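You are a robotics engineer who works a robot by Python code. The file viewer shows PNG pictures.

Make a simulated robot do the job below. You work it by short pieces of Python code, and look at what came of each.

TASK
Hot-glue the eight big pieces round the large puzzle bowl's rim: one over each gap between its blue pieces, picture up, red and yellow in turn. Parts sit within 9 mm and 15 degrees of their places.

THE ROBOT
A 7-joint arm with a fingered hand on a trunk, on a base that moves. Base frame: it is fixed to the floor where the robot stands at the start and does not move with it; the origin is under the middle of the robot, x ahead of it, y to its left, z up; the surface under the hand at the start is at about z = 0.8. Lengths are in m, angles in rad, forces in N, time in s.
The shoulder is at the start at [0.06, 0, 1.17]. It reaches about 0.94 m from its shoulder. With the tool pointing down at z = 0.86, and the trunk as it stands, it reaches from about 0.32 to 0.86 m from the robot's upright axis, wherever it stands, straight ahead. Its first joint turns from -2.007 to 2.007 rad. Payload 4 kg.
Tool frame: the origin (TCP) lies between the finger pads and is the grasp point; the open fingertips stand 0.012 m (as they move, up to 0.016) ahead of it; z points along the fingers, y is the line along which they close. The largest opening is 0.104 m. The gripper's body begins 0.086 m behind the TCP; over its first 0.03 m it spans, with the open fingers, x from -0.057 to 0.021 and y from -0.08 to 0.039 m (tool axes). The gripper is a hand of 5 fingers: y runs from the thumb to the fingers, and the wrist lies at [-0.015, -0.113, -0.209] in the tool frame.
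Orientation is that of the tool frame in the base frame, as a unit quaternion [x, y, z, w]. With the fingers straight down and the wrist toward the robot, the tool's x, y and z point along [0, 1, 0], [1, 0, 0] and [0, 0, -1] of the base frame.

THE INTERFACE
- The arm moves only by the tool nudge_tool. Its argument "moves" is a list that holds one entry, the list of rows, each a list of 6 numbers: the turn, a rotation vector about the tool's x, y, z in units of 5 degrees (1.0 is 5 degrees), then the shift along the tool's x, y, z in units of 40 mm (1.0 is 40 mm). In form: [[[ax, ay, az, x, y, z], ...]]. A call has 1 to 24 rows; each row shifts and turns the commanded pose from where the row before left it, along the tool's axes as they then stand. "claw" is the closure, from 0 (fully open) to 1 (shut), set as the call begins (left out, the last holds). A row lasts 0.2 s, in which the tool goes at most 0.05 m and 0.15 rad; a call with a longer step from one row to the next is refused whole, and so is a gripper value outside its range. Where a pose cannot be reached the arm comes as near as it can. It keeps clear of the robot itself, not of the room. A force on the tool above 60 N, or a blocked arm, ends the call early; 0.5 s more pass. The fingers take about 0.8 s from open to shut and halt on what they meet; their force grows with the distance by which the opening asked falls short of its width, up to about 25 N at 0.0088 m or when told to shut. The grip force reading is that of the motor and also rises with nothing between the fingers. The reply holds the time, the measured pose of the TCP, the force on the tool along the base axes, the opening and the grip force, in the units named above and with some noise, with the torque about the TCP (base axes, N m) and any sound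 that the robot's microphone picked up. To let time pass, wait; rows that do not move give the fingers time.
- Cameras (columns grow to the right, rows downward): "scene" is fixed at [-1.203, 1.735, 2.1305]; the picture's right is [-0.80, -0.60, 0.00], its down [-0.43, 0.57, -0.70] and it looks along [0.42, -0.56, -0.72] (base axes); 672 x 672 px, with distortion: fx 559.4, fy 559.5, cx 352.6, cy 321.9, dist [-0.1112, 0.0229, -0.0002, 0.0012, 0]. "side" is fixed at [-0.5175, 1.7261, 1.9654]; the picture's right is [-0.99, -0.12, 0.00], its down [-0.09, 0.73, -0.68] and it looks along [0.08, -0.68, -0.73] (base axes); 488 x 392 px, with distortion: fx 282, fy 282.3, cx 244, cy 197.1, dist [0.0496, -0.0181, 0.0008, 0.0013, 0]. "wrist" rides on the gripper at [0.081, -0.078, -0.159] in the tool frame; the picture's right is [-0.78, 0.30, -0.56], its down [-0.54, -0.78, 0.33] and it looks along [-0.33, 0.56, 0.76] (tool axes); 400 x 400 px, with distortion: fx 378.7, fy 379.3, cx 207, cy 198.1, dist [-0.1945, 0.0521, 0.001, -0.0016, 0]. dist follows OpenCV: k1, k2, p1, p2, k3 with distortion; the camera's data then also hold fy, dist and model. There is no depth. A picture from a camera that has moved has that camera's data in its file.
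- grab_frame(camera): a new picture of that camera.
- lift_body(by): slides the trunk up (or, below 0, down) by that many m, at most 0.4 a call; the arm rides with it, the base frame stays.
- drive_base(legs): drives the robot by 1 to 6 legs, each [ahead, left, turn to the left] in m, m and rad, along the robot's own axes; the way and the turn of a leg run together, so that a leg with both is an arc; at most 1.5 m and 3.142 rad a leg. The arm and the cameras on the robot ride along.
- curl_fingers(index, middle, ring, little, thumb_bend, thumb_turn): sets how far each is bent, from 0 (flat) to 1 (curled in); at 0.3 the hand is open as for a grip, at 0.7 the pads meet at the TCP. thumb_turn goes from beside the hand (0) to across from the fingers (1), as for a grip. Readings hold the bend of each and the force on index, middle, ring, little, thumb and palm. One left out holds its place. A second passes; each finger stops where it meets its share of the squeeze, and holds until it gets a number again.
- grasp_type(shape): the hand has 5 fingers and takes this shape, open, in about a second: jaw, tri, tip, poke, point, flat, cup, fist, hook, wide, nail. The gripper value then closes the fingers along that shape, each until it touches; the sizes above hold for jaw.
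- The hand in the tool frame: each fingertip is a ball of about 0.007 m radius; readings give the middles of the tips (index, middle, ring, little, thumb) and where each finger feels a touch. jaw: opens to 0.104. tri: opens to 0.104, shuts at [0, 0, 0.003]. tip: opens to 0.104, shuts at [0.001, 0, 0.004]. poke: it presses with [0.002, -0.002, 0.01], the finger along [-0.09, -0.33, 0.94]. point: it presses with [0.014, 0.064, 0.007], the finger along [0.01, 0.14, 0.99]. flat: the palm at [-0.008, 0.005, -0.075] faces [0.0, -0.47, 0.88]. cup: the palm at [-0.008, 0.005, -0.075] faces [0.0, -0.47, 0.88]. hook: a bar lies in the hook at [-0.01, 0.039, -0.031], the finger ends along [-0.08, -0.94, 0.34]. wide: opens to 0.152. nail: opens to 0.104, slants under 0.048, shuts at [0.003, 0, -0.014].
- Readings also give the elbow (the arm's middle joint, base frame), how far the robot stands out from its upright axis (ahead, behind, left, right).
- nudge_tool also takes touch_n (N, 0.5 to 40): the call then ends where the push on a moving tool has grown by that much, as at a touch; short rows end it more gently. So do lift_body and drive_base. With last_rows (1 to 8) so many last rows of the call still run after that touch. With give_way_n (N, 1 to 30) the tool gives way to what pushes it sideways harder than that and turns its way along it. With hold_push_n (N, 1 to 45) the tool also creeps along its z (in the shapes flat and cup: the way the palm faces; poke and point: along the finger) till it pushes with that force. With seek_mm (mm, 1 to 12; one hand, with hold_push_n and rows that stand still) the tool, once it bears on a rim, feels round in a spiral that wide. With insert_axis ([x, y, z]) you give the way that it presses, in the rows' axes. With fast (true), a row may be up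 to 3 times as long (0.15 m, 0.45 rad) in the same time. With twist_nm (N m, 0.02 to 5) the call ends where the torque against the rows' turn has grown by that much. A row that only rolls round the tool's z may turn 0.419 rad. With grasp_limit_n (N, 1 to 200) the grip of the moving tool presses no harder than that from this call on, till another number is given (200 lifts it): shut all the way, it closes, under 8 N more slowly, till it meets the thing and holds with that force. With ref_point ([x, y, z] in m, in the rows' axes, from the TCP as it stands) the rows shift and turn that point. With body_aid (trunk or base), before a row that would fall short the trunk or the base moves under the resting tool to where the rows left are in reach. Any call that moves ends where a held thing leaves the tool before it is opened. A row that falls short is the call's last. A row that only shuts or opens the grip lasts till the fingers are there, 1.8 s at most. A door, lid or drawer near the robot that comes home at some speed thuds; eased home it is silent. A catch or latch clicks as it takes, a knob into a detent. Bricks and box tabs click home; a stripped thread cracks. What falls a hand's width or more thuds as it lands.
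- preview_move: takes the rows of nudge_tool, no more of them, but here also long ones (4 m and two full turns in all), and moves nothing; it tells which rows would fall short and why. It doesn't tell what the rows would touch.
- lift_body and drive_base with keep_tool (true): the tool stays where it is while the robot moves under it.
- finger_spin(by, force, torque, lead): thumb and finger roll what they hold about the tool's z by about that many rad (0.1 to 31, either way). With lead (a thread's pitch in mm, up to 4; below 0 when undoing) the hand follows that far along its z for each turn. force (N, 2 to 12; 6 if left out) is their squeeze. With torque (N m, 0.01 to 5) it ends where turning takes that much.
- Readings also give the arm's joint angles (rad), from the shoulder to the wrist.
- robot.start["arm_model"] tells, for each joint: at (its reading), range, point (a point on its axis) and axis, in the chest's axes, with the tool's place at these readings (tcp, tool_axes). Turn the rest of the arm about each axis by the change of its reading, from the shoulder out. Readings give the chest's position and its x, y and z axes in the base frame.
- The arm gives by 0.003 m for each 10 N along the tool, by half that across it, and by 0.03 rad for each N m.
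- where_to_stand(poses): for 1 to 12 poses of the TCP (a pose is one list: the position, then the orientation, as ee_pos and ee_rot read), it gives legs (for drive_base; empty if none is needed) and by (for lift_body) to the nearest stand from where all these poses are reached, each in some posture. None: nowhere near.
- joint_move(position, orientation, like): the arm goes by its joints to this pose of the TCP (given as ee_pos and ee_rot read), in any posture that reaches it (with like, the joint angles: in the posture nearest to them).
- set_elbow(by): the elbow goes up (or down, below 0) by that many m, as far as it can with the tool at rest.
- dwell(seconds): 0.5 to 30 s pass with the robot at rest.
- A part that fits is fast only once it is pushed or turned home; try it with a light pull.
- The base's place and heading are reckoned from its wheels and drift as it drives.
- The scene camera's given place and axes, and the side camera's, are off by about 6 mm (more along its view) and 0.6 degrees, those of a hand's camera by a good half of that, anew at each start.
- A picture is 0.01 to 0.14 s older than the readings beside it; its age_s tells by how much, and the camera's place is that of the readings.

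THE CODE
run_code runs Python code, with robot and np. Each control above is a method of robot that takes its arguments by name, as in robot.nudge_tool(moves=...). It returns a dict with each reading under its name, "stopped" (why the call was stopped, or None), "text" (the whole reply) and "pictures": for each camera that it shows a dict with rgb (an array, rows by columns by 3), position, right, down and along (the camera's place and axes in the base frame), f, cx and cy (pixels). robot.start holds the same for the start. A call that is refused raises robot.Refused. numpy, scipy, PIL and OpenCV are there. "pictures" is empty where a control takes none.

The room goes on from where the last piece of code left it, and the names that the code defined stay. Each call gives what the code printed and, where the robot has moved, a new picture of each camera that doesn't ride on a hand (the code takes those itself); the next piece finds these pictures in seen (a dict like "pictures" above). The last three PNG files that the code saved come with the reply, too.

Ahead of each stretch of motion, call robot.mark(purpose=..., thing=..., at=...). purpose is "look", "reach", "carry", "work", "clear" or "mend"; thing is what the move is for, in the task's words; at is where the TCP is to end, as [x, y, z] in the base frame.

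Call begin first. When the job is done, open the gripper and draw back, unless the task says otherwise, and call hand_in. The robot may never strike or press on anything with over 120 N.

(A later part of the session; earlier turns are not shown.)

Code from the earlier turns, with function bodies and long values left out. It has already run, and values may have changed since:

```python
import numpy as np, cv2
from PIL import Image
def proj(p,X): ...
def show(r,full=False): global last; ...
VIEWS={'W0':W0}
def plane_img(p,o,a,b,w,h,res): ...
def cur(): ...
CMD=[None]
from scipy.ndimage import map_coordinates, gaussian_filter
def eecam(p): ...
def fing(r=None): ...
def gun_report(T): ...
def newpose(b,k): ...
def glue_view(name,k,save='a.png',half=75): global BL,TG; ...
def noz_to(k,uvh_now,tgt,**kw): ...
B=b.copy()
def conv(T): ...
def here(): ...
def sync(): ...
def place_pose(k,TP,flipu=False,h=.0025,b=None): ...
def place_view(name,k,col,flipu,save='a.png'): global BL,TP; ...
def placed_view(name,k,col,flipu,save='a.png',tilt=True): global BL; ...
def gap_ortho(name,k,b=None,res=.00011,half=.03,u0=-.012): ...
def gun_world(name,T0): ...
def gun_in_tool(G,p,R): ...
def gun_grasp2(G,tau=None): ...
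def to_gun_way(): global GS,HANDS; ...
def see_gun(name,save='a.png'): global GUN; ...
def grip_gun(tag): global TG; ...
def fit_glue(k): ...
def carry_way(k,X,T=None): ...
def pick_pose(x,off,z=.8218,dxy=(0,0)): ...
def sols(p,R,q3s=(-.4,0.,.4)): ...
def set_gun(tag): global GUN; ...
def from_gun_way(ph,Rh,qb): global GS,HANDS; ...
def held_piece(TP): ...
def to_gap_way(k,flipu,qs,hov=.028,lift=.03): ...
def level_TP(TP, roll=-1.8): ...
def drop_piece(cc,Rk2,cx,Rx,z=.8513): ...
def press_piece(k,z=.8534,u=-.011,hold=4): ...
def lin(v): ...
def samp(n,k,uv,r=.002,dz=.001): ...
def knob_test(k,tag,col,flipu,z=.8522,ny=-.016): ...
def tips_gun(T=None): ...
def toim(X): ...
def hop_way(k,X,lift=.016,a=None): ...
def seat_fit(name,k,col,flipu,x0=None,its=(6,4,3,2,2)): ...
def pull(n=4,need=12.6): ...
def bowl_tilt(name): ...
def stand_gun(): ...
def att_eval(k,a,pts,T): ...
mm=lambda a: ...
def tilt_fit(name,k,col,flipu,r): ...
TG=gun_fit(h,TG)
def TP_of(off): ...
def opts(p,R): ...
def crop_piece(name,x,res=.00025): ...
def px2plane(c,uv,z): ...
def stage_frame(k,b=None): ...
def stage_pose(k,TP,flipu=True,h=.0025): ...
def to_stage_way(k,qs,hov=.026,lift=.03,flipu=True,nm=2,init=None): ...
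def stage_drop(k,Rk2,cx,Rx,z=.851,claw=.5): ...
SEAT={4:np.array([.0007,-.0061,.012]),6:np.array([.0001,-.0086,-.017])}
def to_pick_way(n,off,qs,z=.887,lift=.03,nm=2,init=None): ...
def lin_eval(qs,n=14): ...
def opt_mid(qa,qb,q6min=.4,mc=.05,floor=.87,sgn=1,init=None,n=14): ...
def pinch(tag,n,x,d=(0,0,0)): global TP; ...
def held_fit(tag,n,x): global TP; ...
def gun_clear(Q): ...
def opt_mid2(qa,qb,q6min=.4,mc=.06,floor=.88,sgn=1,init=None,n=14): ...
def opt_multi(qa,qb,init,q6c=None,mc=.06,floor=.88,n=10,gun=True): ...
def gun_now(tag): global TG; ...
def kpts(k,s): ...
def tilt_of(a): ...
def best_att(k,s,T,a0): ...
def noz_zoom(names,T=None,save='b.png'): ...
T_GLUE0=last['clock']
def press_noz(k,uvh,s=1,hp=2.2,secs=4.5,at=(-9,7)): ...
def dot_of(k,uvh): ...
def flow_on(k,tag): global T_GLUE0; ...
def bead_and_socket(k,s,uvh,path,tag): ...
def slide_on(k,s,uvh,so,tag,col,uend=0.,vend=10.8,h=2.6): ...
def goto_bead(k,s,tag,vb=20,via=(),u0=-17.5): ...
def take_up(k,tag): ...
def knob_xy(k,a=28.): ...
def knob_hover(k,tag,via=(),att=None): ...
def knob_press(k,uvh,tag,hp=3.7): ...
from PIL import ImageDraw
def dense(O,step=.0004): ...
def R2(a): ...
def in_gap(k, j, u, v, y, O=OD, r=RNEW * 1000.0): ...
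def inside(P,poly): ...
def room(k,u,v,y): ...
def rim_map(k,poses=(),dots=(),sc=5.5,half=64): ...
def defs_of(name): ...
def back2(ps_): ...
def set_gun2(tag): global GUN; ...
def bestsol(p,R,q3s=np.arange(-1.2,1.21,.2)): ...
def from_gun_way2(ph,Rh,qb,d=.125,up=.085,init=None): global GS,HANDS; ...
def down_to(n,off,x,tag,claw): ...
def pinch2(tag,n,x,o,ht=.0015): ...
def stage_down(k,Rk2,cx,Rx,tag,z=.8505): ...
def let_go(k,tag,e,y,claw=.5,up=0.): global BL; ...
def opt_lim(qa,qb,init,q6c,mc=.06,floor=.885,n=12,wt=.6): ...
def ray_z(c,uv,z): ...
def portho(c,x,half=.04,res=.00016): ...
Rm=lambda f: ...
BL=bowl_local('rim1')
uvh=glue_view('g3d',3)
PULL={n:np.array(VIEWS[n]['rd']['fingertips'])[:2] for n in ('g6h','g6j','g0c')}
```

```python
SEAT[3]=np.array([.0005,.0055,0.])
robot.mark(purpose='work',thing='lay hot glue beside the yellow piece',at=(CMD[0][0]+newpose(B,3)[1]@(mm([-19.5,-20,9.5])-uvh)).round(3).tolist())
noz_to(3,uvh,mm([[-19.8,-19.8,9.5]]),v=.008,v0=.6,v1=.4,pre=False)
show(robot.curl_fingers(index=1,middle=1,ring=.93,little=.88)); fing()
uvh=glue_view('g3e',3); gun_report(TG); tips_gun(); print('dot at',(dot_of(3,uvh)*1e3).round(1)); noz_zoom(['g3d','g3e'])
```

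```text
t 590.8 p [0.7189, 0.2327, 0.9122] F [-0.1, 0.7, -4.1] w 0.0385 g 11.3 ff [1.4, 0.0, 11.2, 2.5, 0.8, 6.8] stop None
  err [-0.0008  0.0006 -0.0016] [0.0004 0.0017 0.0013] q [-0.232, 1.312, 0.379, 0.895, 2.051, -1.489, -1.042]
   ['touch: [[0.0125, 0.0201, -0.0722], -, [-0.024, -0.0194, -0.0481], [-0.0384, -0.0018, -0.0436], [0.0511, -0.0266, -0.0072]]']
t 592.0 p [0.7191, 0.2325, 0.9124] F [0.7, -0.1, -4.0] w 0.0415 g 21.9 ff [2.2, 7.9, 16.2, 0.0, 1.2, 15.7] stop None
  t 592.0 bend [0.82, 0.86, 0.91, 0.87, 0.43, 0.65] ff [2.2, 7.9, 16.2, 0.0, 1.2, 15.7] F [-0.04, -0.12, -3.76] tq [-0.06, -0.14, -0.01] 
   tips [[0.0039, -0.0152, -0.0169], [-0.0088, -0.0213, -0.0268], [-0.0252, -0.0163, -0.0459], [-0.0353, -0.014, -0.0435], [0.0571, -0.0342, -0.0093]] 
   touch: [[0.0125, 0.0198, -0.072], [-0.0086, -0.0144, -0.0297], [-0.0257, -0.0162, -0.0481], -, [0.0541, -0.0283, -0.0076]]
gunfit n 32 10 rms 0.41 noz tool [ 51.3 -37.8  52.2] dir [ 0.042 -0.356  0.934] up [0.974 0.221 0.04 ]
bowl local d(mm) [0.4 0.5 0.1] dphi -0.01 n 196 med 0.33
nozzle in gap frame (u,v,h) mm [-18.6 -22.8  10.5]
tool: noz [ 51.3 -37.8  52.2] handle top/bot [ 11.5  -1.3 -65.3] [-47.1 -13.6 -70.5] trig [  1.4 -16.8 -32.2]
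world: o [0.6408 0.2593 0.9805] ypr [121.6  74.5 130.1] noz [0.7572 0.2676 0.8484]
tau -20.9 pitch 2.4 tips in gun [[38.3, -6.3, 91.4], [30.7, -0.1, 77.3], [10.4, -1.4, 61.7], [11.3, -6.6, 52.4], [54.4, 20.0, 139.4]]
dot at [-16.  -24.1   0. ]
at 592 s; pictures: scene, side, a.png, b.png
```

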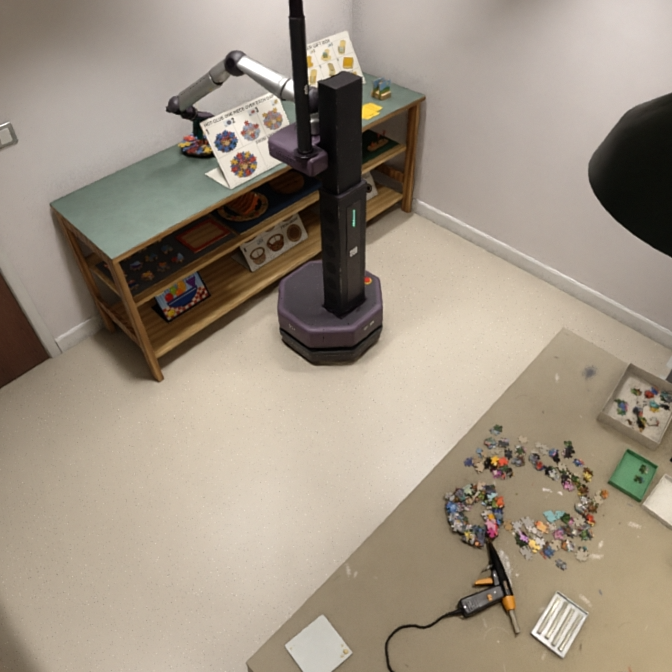

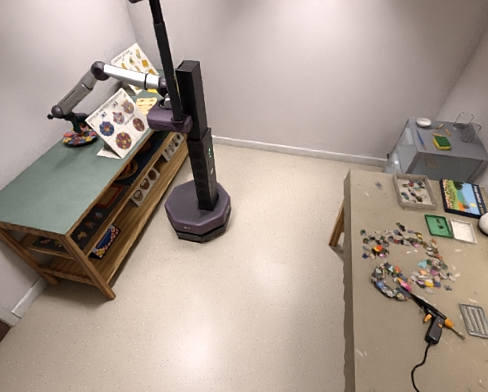

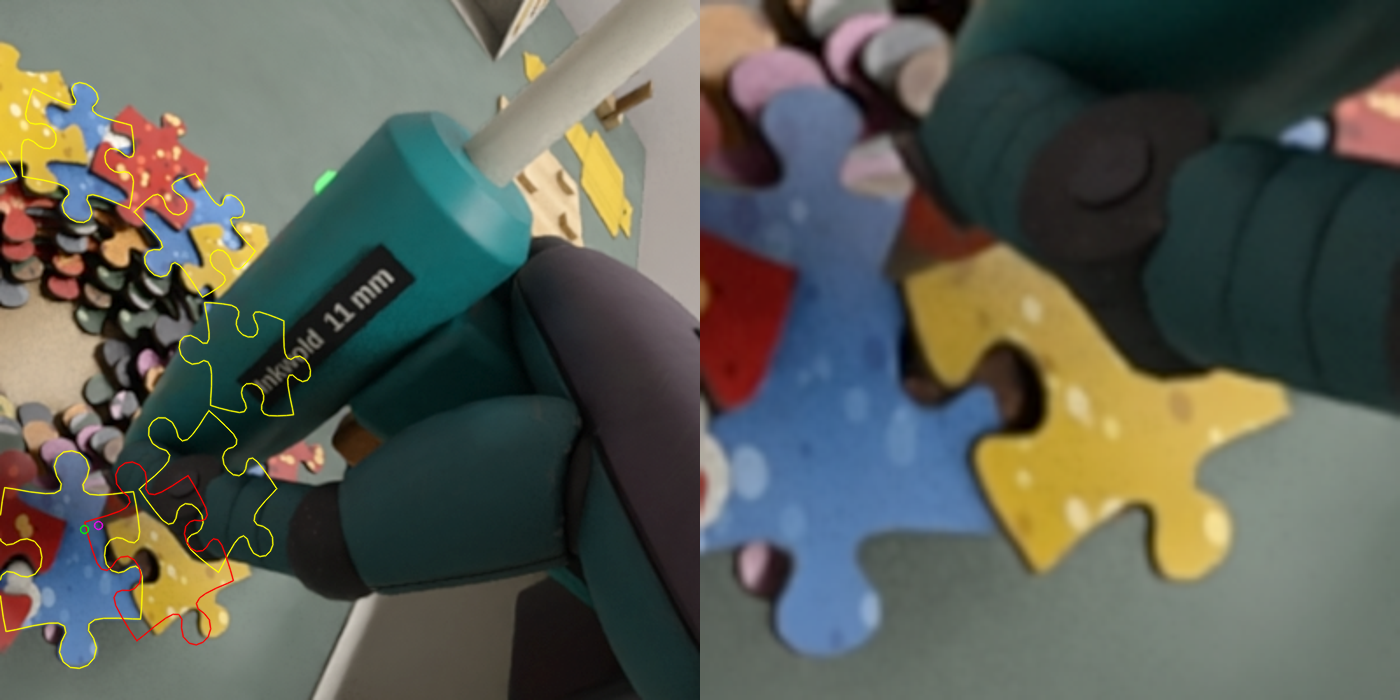

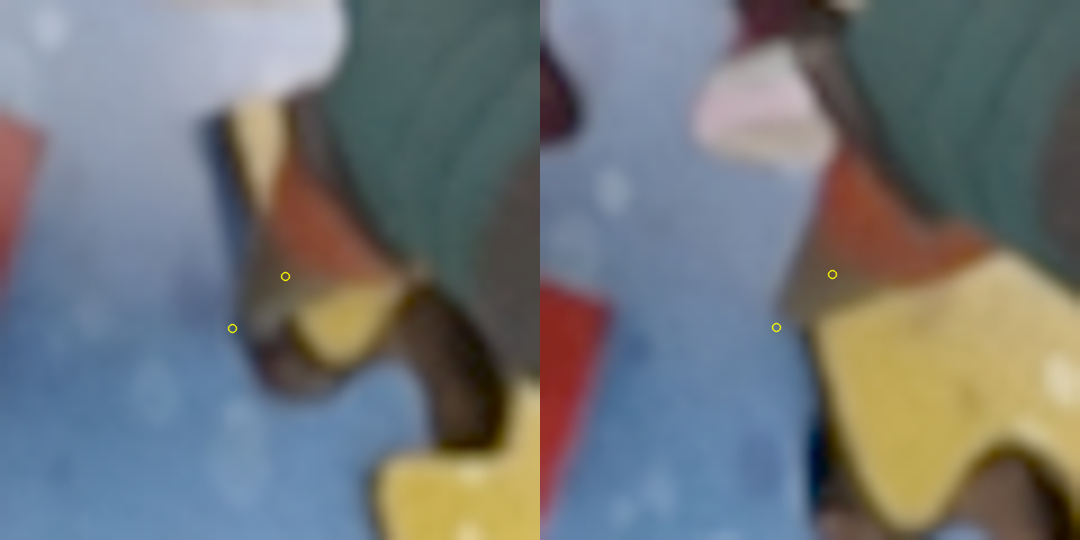

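```python
noz_to(3,uvh,mm([[-19.6,-20.2,7.6]]),v=.008,v0=.8,v1=.5,pre=False)
show(robot.curl_fingers(index=1,middle=1)); fing()
uvh=glue_view('g3f',3); tips_gun(); print('dot at',(dot_of(3,uvh)*1e3).round(1)); noz_zoom(['g3e','g3f'])
```

```text
t 592.5 p [0.7189, 0.2287, 0.9104] F [-0.9, 0.5, -3.2] w 0.0415 g 22.2 ff [2.2, 8.0, 16.1, 0.0, 1.3, 15.7] stop None
  err [-0.0003 -0.0007 -0.0004] [0.0004 0.0017 0.0013] q [-0.227, 1.314, 0.377, 0.899, 2.049, -1.484, -1.042]
   ['touch: [[0.0117, 0.0194, -0.0728], [-0.0094, -0.0144, -0.0308], [-0.0264, -0.0154, -0.0471], -, [0.0538, -0.0275, -0.0075]]']
t 593.4 p [0.7189, 0.2287, 0.9103] F [0.5, 0.5, -4.4] w 0.0404 g 22.4 ff [2.0, 8.3, 16.1, 0.1, 1.0, 16.2] stop None
  t 593.4 bend [0.82, 0.86, 0.91, 0.87, 0.42, 0.66] ff [2.0, 8.3, 16.1, 0.1, 1.0, 16.2] F [-0.12, -0.11, -3.27] tq [-0.1, -0.13, -0.02] 
   tips [[0.0035, -0.0151, -0.02], [-0.0103, -0.0194, -0.0271], [-0.0252, -0.0163, -0.0459], [-0.0353, -0.014, -0.0435], [0.0565, -0.0331, -0.0089]] 
   touch: [[0.0125, 0.0211, -0.072], [-0.0093, -0.0154, -0.0295], [-0.0256, -0.0166, -0.047], -, [0.0525, -0.027, -0.0075]]
gunfit n 32 11 rms 0.42 noz tool [ 50.2 -35.9  53.1] dir [ 0.034 -0.342  0.939] up [0.975 0.218 0.044]
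bowl local d(mm) [ 0.3  0.1 -0.2] dphi 0.01 n 192 med 0.34
nozzle in gap frame (u,v,h) mm [-20.3 -18.2   7.8]
tau -20.0 pitch 2.0 tips in gun [[35.5, -4.3, 91.2], [29.8, -1.0, 76.5], [10.6, -0.7, 61.8], [11.7, -5.8, 52.6], [53.9, 20.0, 139.4]]
dot at [-18.3 -19.   -0. ]
at 593 s; pictures: scene, side, a.png, b.png
```

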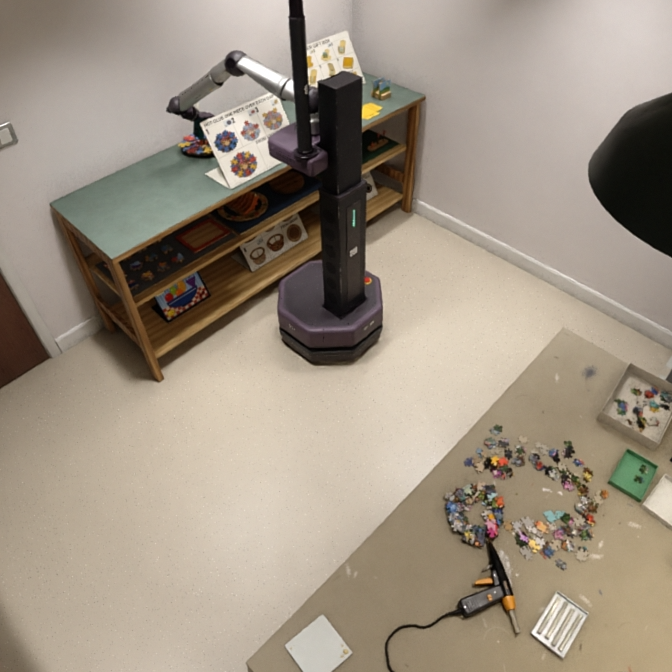

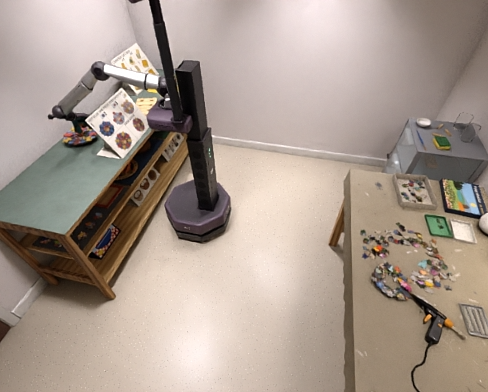

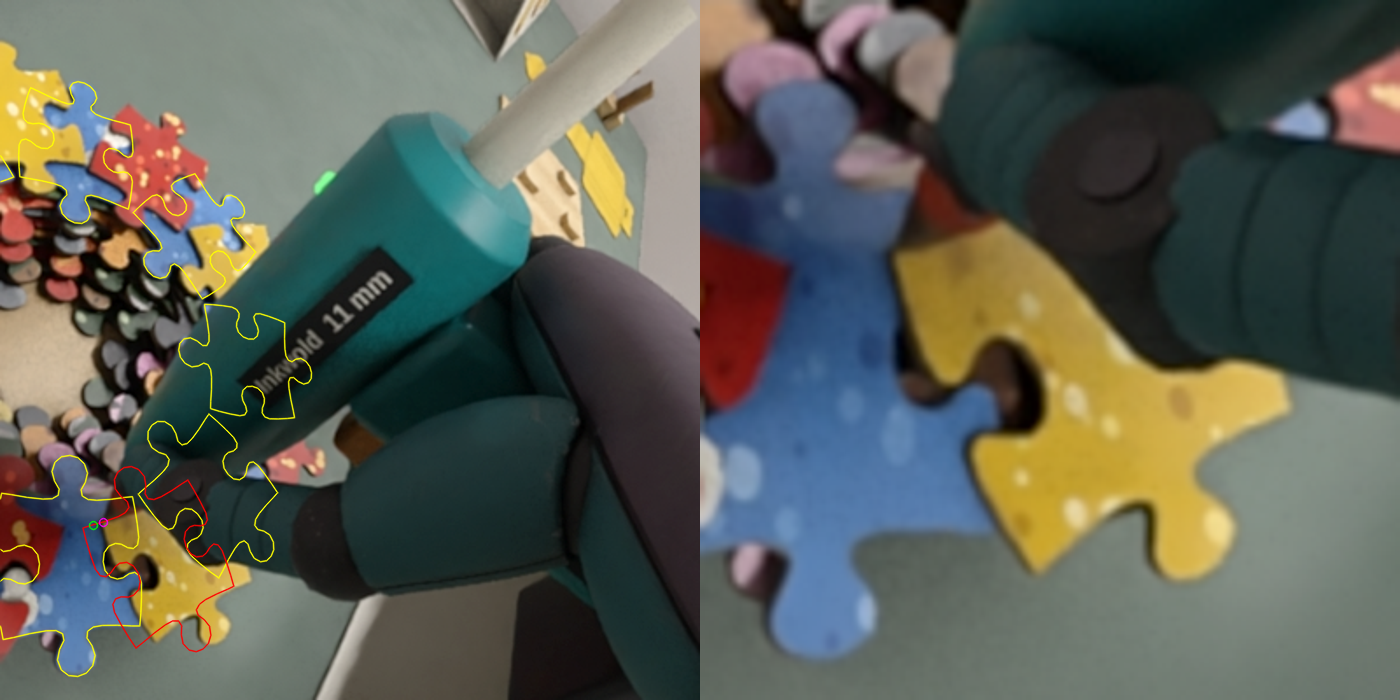

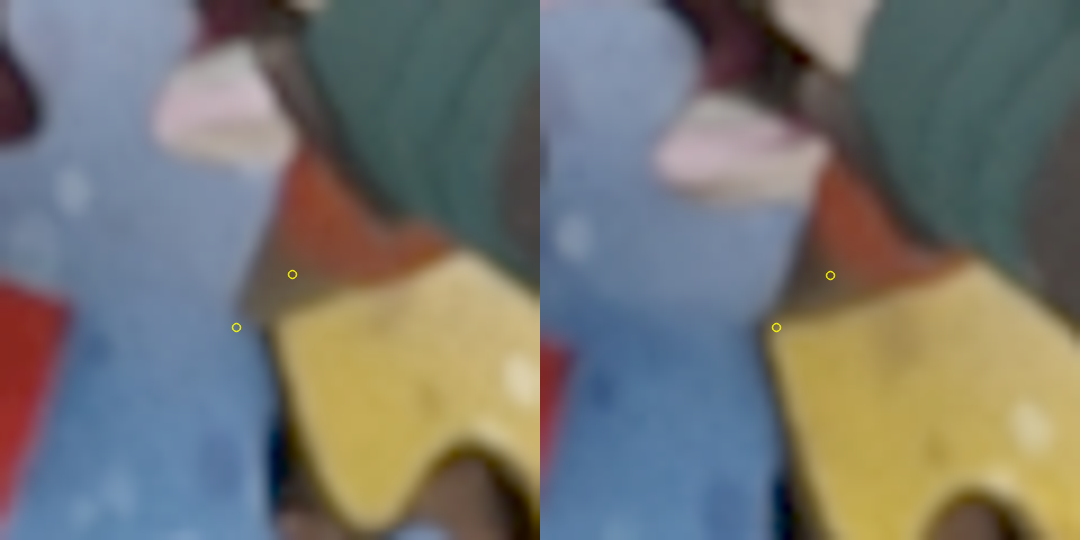

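```python
noz_to(3,uvh,mm([[-19.8,-20.9,7.6]]),v=.008,v0=1,v1=.8,pre=False)
for i in range(2):
    show(robot.curl_fingers(index=1,middle=1)); fing(); ff=last['finger forces']
    if ff[0]+ff[1]>=12.9: break
uvh=glue_view('g3g',3); tips_gun(); print('dot at',(dot_of(3,uvh)*1e3).round(1)); noz_zoom(['g3f','g3g'])
```

```text
t 594.2 p [0.7197, 0.2312, 0.9098] F [-0.2, -0.3, -3.4] w 0.0427 g 21.3 ff [1.9, 8.4, 15.8, 0.0, 1.0, 16.1] stop None
  err [-0.0006 -0.0007 -0.0008] [ 0.0005 -0.0003  0.0014] q [-0.232, 1.319, 0.379, 0.89, 2.049, -1.487, -1.042]
   ['touch: [[0.0121, 0.0201, -0.0726], [-0.0106, -0.0148, -0.0307], [-0.0269, -0.016, -0.047], -, [0.0562, -0.026, -0.0098]]']
t 595.0 p [0.7197, 0.2313, 0.9098] F [0.7, -1.2, -3.5] w 0.0398 g 22.0 ff [2.4, 8.9, 15.3, 0.0, 1.6, 16.2] stop None
  t 595.0 bend [0.84, 0.86, 0.91, 0.87, 0.44, 0.66] ff [2.4, 8.9, 15.3, 0.0, 1.6, 16.2] F [0.02, 0.19, -3.33] tq [-0.09, -0.14, 0.01] 
   tips [[0.004, -0.0155, -0.0229], [-0.0101, -0.0183, -0.0276], [-0.0248, -0.0159, -0.0467], [-0.0353, -0.014, -0.0435], [0.0566, -0.032, -0.0102]] 
   touch: [[0.0123, 0.0208, -0.0722], [-0.0099, -0.0153, -0.0309], [-0.0261, -0.0157, -0.0464], -, [0.0532, -0.0266, -0.0085]]
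t 595.9 p [0.7197, 0.2313, 0.9098] F [0.2, 0.5, -3.3] w 0.0373 g 24.4 ff [4.8, 7.8, 16.0, 0.0, 2.4, 17.6] stop None
  t 595.9 bend [0.85, 0.86, 0.91, 0.87, 0.44, 0.69] ff [4.8, 7.8, 16.0, 0.0, 2.4, 17.6] F [0.15, -0.2, -3.81] tq [-0.04, -0.11, 0.01] 
   tips [[0.0056, -0.0158, -0.0253], [-0.0101, -0.0183, -0.0276], [-0.0252, -0.0166, -0.0459], [-0.0349, -0.016, -0.0431], [0.0508, -0.0338, -0.0078]] 
   touch: [[0.0128, 0.0209, -0.0725], [-0.0102, -0.0161, -0.0318], [-0.0263, -0.0164, -0.0471], -, [0.0499, -0.0269, -0.0068]]
gunfit n 32 12 rms 0.34 noz tool [ 51.1 -35.   52.9] dir [ 0.042 -0.338  0.94 ] up [0.972 0.233 0.041]
bowl local d(mm) [ 0.6 -0.  -0.3] dphi 0.06 n 198 med 0.35
nozzle in gap frame (u,v,h) mm [-21.  -20.4   7.8]
tau -19.8 pitch 2.4 tips in gun [[30.9, -1.6, 92.5], [28.9, -2.2, 76.5], [10.5, -1.1, 61.5], [12.6, -4.8, 52.3], [55.3, 19.4, 132.9]]
dot at [-19.1 -21.2   0. ]
at 596 s; pictures: scene, side, a.png, b.png
```

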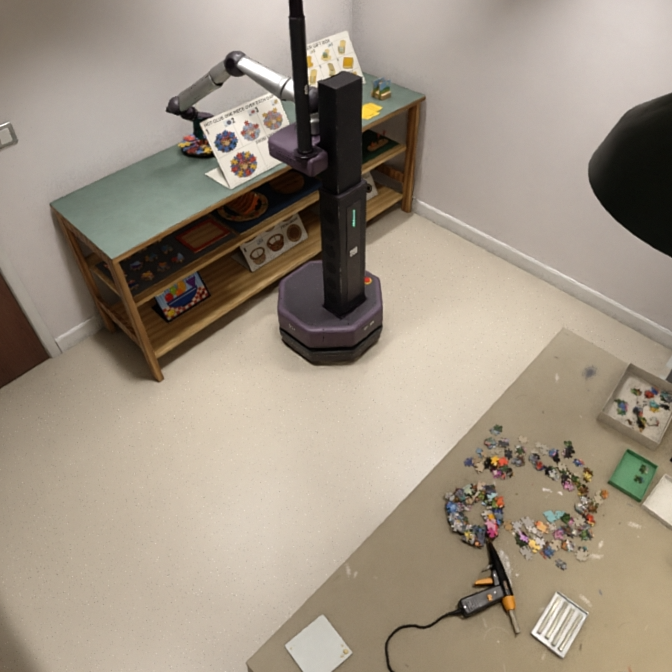

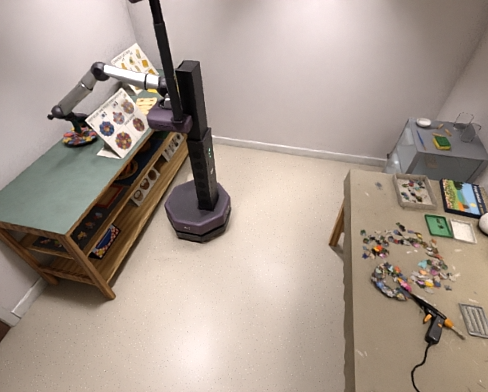

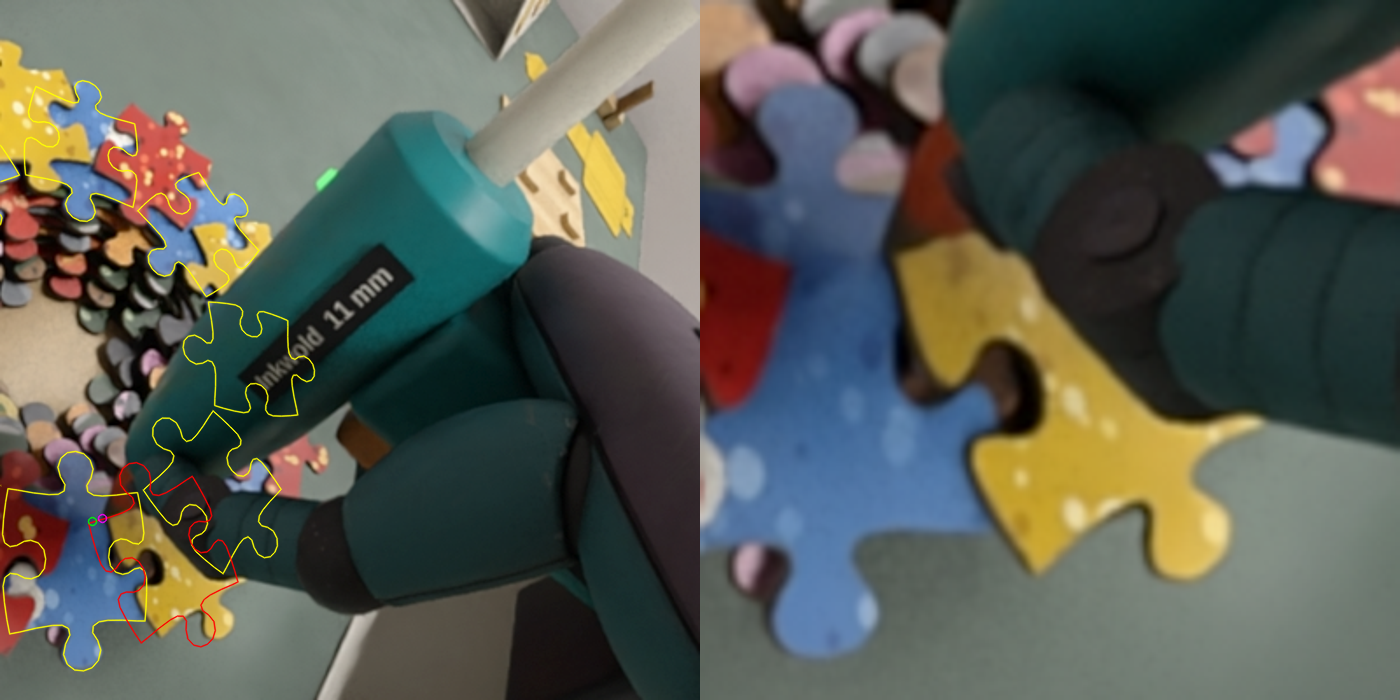

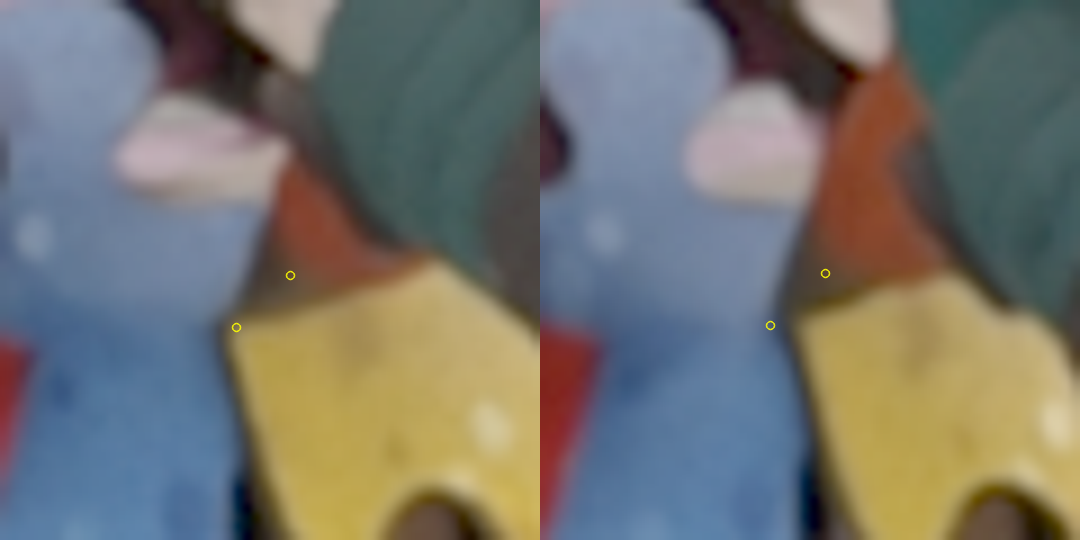

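```python
def white_at(name,k,uv,r=.003):
    c=eecam(VIEWS[name]); cc,Rk=newpose(BL,k); g=np.array([[a,b,0] for a in np.linspace(-r,r,5) for b in np.linspace(-r,r,5)])
    u=proj(c,cc+(np.r_[uv[:2],.001]+g)@Rk.T); I=np.c_[[map_coordinates(c['rgb'][...,j].astype(float),[u[:,1],u[:,0]],order=1) for j in range(3)]].T
    return ((np.abs(I[:,0]/I[:,2]-1)<.14)&(np.abs(I[:,1]/I[:,2]-1)<.12)).mean()
def flow_on2(k,tag,thr,n=3):
    global T_GLUE0
    for i in range(n):
        r=robot.curl_fingers(index=1,middle=1); show(r); ff=last['finger forces']; T_GLUE0=last['clock']
        if ff[0]+ff[1]>=thr or 'click' in r['text']: break
    uvh=glue_view(tag,k); tips_gun(); d=dot_of(k,uvh); print('dot at',(d*1e3).round(1),'white',white_at(tag,k,d)); return uvh
uvh=flow_on2(3,'g3h',14.6,n=2); noz_zoom(['g3g','g3h']); fing()
```

```text
t 596.8 p [0.7197, 0.2313, 0.9098] F [0.3, 0.3, -3.2] w 0.0393 g 25.6 ff [7.3, 7.0, 15.6, 0.1, 3.0, 18.4] stop None
t 597.7 p [0.7197, 0.2313, 0.9098] F [0.1, -1.2, -4.5] w 0.0397 g 26.2 ff [9.0, 6.7, 15.3, 0.0, 3.1, 19.2] stop None
gunfit n 32 12 rms 0.41 noz tool [ 51.4 -35.2  52.8] dir [ 0.045 -0.342  0.939] up [0.971 0.234 0.039]
bowl local d(mm) [ 0.6 -0.  -0.2] dphi 0.06 n 197 med 0.35
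nozzle in gap frame (u,v,h) mm [-21.1 -20.7   7.8]
tau -20.0 pitch 2.6 tips in gun [[26.5, -0.3, 91.0], [26.8, -1.5, 76.1], [10.3, -1.0, 61.4], [12.3, -4.7, 52.3], [55.0, 19.1, 134.4]]
dot at [-19.3 -21.6   0. ] white 0.36
  t 597.7 bend [0.86, 0.87, 0.91, 0.87, 0.44, 0.69] ff [9.0, 6.7, 15.3, 0.0, 3.1, 19.2] F [-0.18, -0.1, -3.53] tq [-0.07, -0.15, 0.02] 
   tips [[0.0044, -0.0158, -0.0298], [-0.0104, -0.0183, -0.0297], [-0.0252, -0.0166, -0.0459], [-0.0349, -0.016, -0.0431], [0.0523, -0.033, -0.008]] 
   touch: [[0.0051, -0.0065, -0.0319], [-0.0097, -0.017, -0.0347], [-0.0253, -0.016, -0.0478], -, [0.0509, -0.0266, -0.0065]]
at 598 s; pictures: scene, side, a.png, b.png
```

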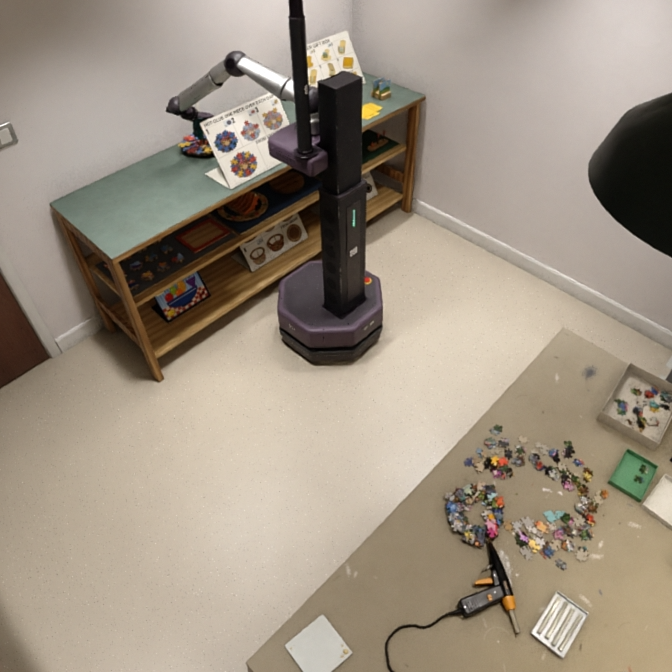

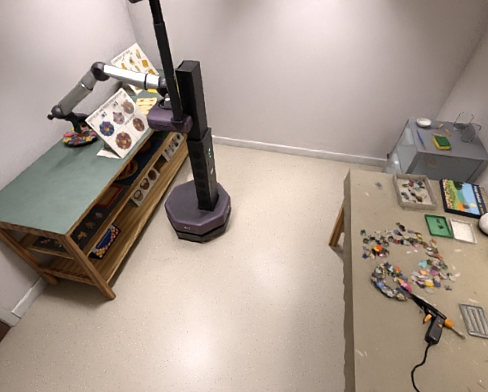

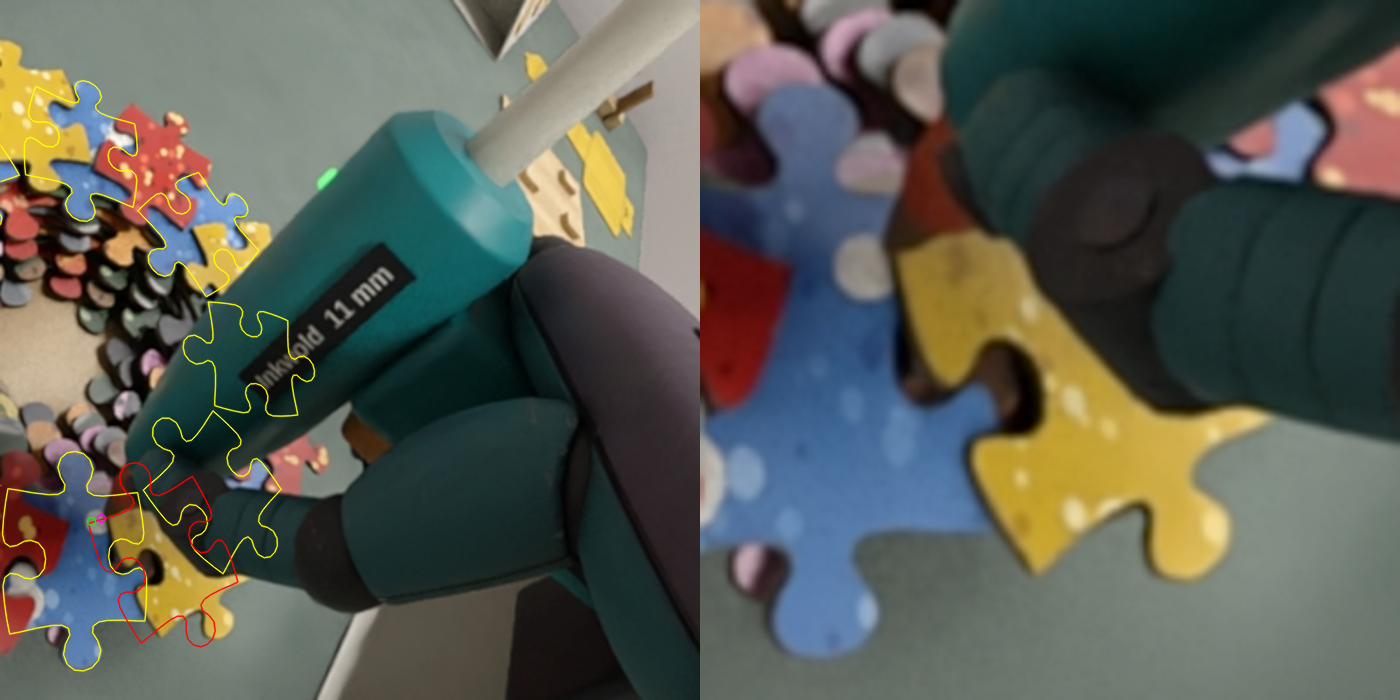

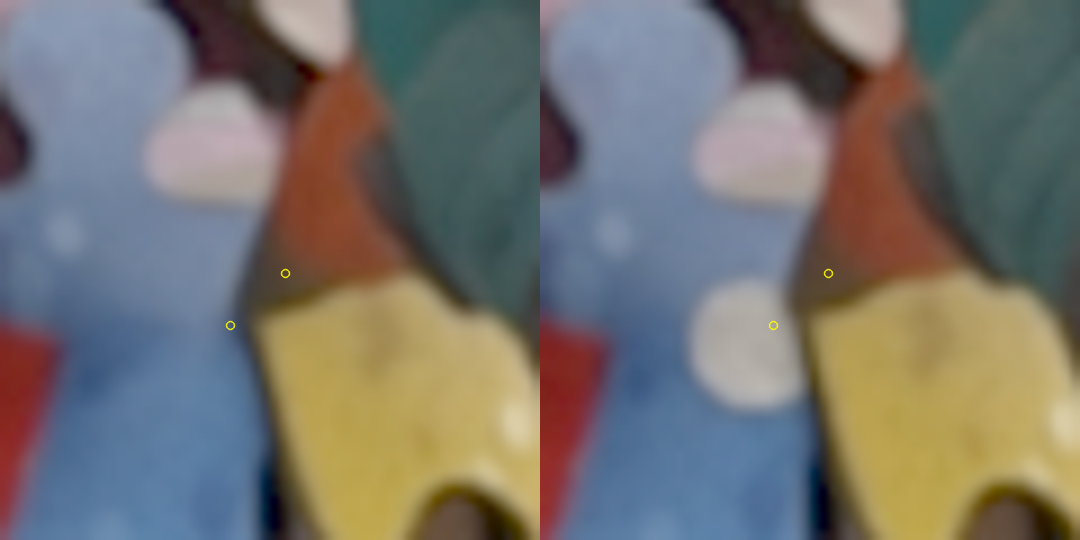

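```python
def gap_map(name,k,poses=(),pts=(),half=.036,res=.00009,u0=0.):
    c=eecam(VIEWS[name]); cc,Rk=newpose(BL,k)
    im=plane_img(c,cc+Rk@[u0+half,half,.0012],-Rk[:,1],-Rk[:,0],2*half,2*half,res).astype(float); im=np.clip(im*200/np.percentile(im,95),0,255).astype(np.uint8)
    im=Image.fromarray(im); d=ImageDraw.Draw(im); f=lambda P:[((half*1e3-y)/res/1e3,((half+u0)*1e3-x)/res/1e3) for x,y in np.atleast_2d(P)]
    for t in range(-30,31,10):
        for s_ in range(-30,31,10): (a,b),=f([t,s_]); d.line([a-3,b,a+3,b],fill='white'); d.line([a,b-3,a,b+3],fill='white')
    for p,c_ in zip(poses,['cyan','magenta']): P=in_gap(k,k,*p); d.line(f(np.vstack([P,P[:1]])),fill=c_)
    for x,y in pts: (a,b),=f([x,y]); d.ellipse([a-4,b-4,a+4,b+4],outline='red')
    return np.array(im)
r=seat_fit('g3h',3,'y',True,SEAT[3]); 
Image.fromarray(gap_map('g3h',3,[(r[0]*1e3,r[1]*1e3,np.degrees(r[2]))],[dot_of(3,uvh)[:2]*1e3,uvh[:2]*1e3])).save('c.png')
```

```text
piece y [0.726  0.2531 0.84  ] ypr [-31.8   0.   -0. ] n [59] med 0.38
seat (u,v) mm [1.  5.6] yaw 0.1
at 598 s; pictures: b.png, c.png
```

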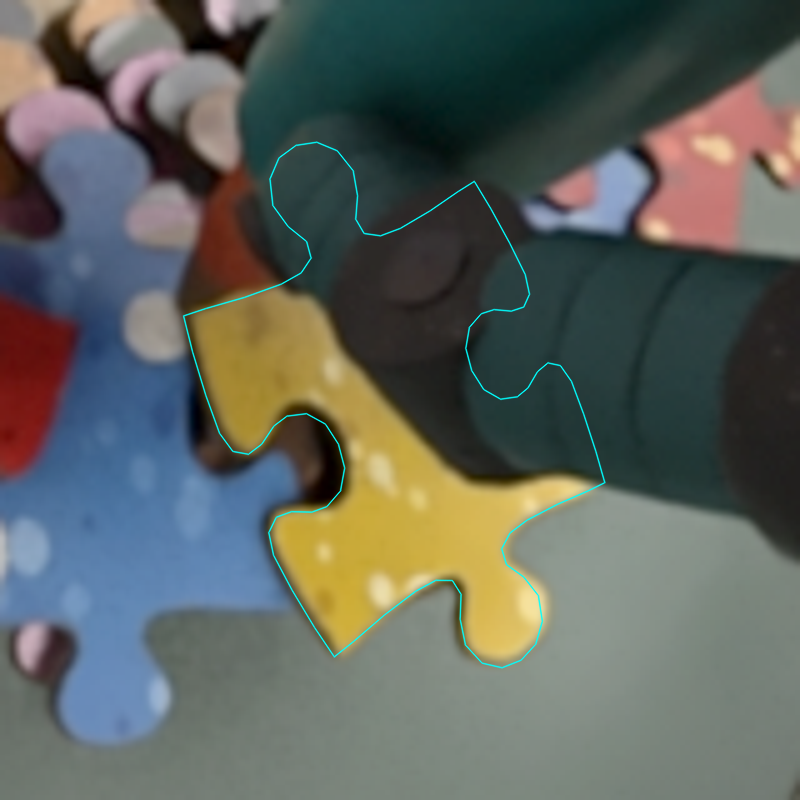

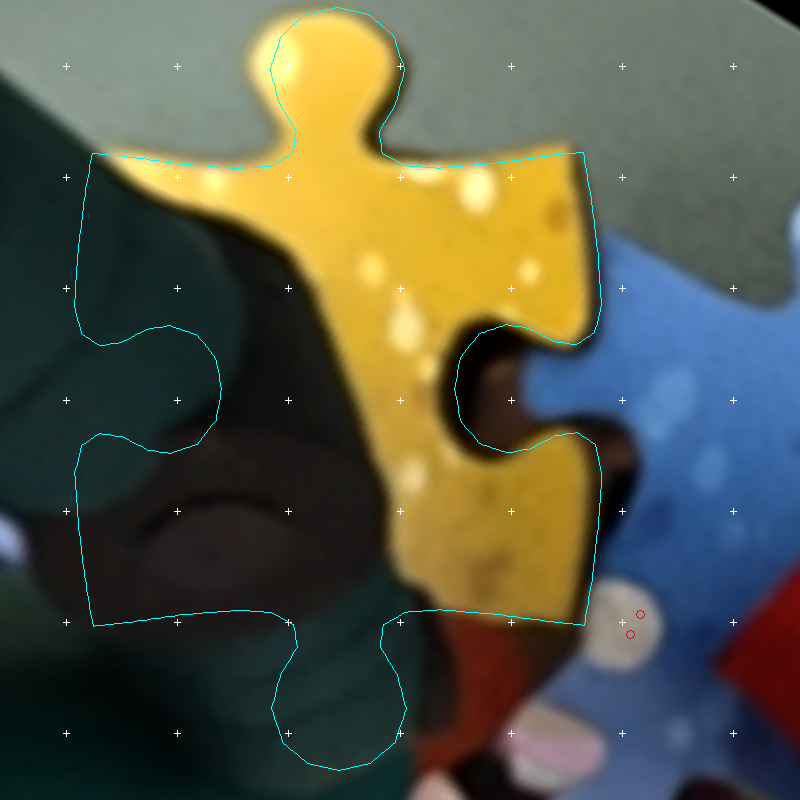

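```python
SEAT[3]=np.array([.0013,.005,0.])
uvh,so=bead_and_socket(3,-1,uvh,[(-12,22.8),(-4.5,23.8),(3,22.8),(11.8,22.5)],'g3i')
```

```text
t 600.1 p [0.6929, 0.2489, 0.9096] F [-0.1, -0.2, -3.9] w 0.0397 g 26.7 ff [8.9, 6.8, 15.2, 0.1, 3.0, 19.2] stop None
  err [-0.0015 -0.0002 -0.0005] [ 0.0005 -0.0003  0.0014] q [-0.244, 1.271, 0.393, 1.011, 2.054, -1.477, -0.956]
   ['touch: [[0.0054, -0.0076, -0.0317], [-0.0105, -0.0173, -0.0347], [-0.026, -0.0161, -0.0469], -, [0.0512, -0.0268, -0.0071]]']
t 600.9 p [0.6928, 0.2487, 0.9096] F [0.7, -0.2, -3.7] w 0.0365 g 16.0 ff [2.2, 0.1, 17.6, 0.1, 1.9, 10.1] stop None
gunfit n 32 12 rms 0.39 noz tool [ 50.7 -32.9  54.3] dir [ 0.038 -0.325  0.945] up [0.973 0.228 0.039]
bowl local d(mm) [-0.3  0.4  0. ] dphi 0.05 n 243 med 0.32
nozzle in gap frame (u,v,h) mm [  9.4 -19.3   6.2]
tau -19.0 pitch 2.2 tips in gun [[36.1, -5.4, 92.7], [36.4, -7.4, 78.4], [10.5, -0.3, 61.8], [12.0, -3.5, 52.1], [53.2, 20.7, 134.3]]
t 602.8 p [0.6789, 0.2097, 0.9087] F [0.5, 0.2, -4.0] w 0.0376 g 18.8 ff [6.8, 0.0, 16.2, 0.0, 2.4, 11.9] stop None
  err [-0.0009 -0.0008 -0.0003] [ 0.0005 -0.0003  0.0014] q [-0.182, 1.208, 0.36, 1.147, 2.049, -1.398, -0.935]
   ['touch: [[0.0054, -0.0067, -0.0246], -, [-0.0261, -0.0157, -0.0467], -, [0.0515, -0.0255, -0.007]]']
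gunfit n 32 10 rms 0.52 noz tool [ 50.7 -33.3  54. ] dir [ 0.04  -0.326  0.944] up [0.97  0.238 0.042]
bowl local d(mm) [ 0.3 -0.1 -0.3] dphi -0.06 n 158 med 0.32
nozzle in gap frame (u,v,h) mm [ 1.2 20.9  6.2]
socket [ 1.3 21.2] age 5.099999999999909
bowl local d(mm) [-0.3  0.4  0. ] dphi 0.05 n 243 med 0.32
bowl local d(mm) [ 0.3 -0.1 -0.3] dphi -0.06 n 158 med 0.32
at 603 s; pictures: scene, side, a.png, b.png, c.png
```

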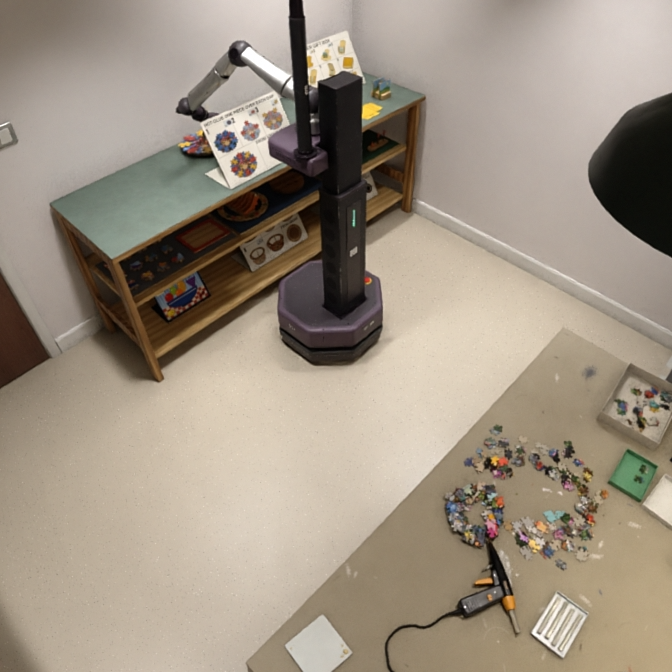

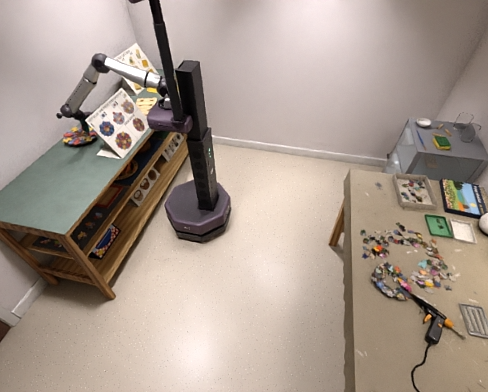

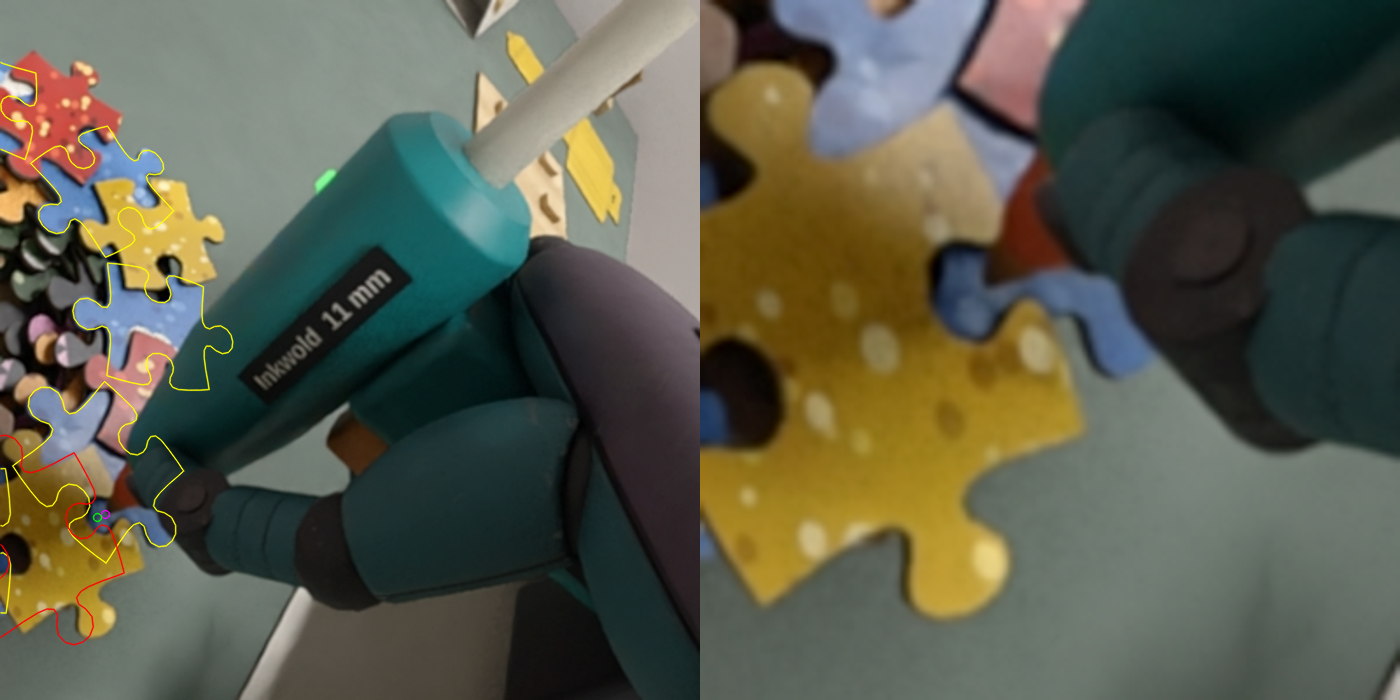

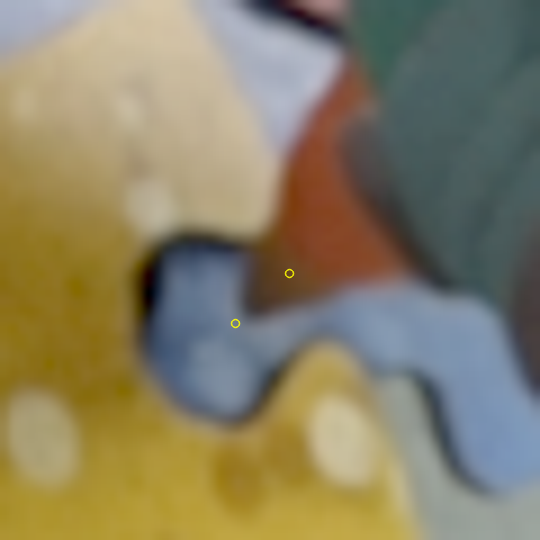

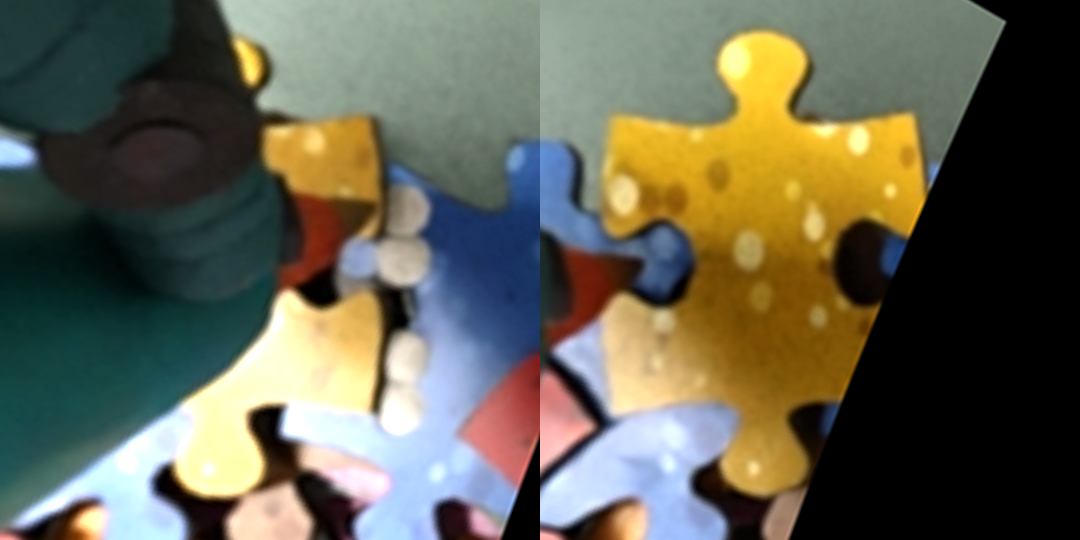

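```python
uvh,r=slide_on(3,-1,uvh,so+[.0009,0],'g3j','y',uend=1.0,vend=10.6)
```

```text
t 603.9 p [0.6835, 0.218, 0.9059] F [-1.1, 0.4, -2.4] w 0.0375 g 18.7 ff [6.8, 0.0, 16.3, 0.1, 2.0, 12.2] stop None
  err [-0.0019 -0.0012  0.0005] [0.0004 0.0017 0.0013] q [-0.197, 1.23, 0.363, 1.107, 2.053, -1.414, -0.942]
   ['touch: [[0.0048, -0.0079, -0.0246], -, [-0.0256, -0.0158, -0.0471], -, [0.0516, -0.0254, -0.0074]]']
gunfit n 32 10 rms 0.46 noz tool [ 50.5 -32.9  54.1] dir [ 0.038 -0.324  0.945] up [0.972 0.233 0.041]
bowl local d(mm) [-0.6 -0.7 -0.2] dphi 0.00 n 173 med 0.34
nozzle in gap frame (u,v,h) mm [ 1.5 11.9  2.4]
age 6.199999999999932
  t 603.9 bend [0.83, 0.82, 0.91, 0.87, 0.44, 0.69] ff [6.8, 0.0, 16.3, 0.1, 2.0, 12.2] F [-1.1, 0.4, -2.4] tq [-0.06, -0.11, -0.04] 
   tips [[0.0043, -0.0143, -0.0198], [-0.009, -0.0166, -0.0196], [-0.0248, -0.0162, -0.0452], [-0.0349, -0.016, -0.0431], [0.0522, -0.0328, -0.0088]] 
   touch: [[0.0048, -0.0079, -0.0246], -, [-0.0256, -0.0158, -0.0471], -, [0.0516, -0.0254, -0.0074]]
piece y [0.727  0.2553 0.84  ] ypr [-31.5   0.   -0. ] n [93] med 0.51
seat (u,v) mm [0.6 2.1] yaw 0.5
bowl local d(mm) [-0.6 -0.7 -0.2] dphi 0.00 n 173 med 0.34
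at 604 s; pictures: scene, side, a.png, b.png, c.png
```

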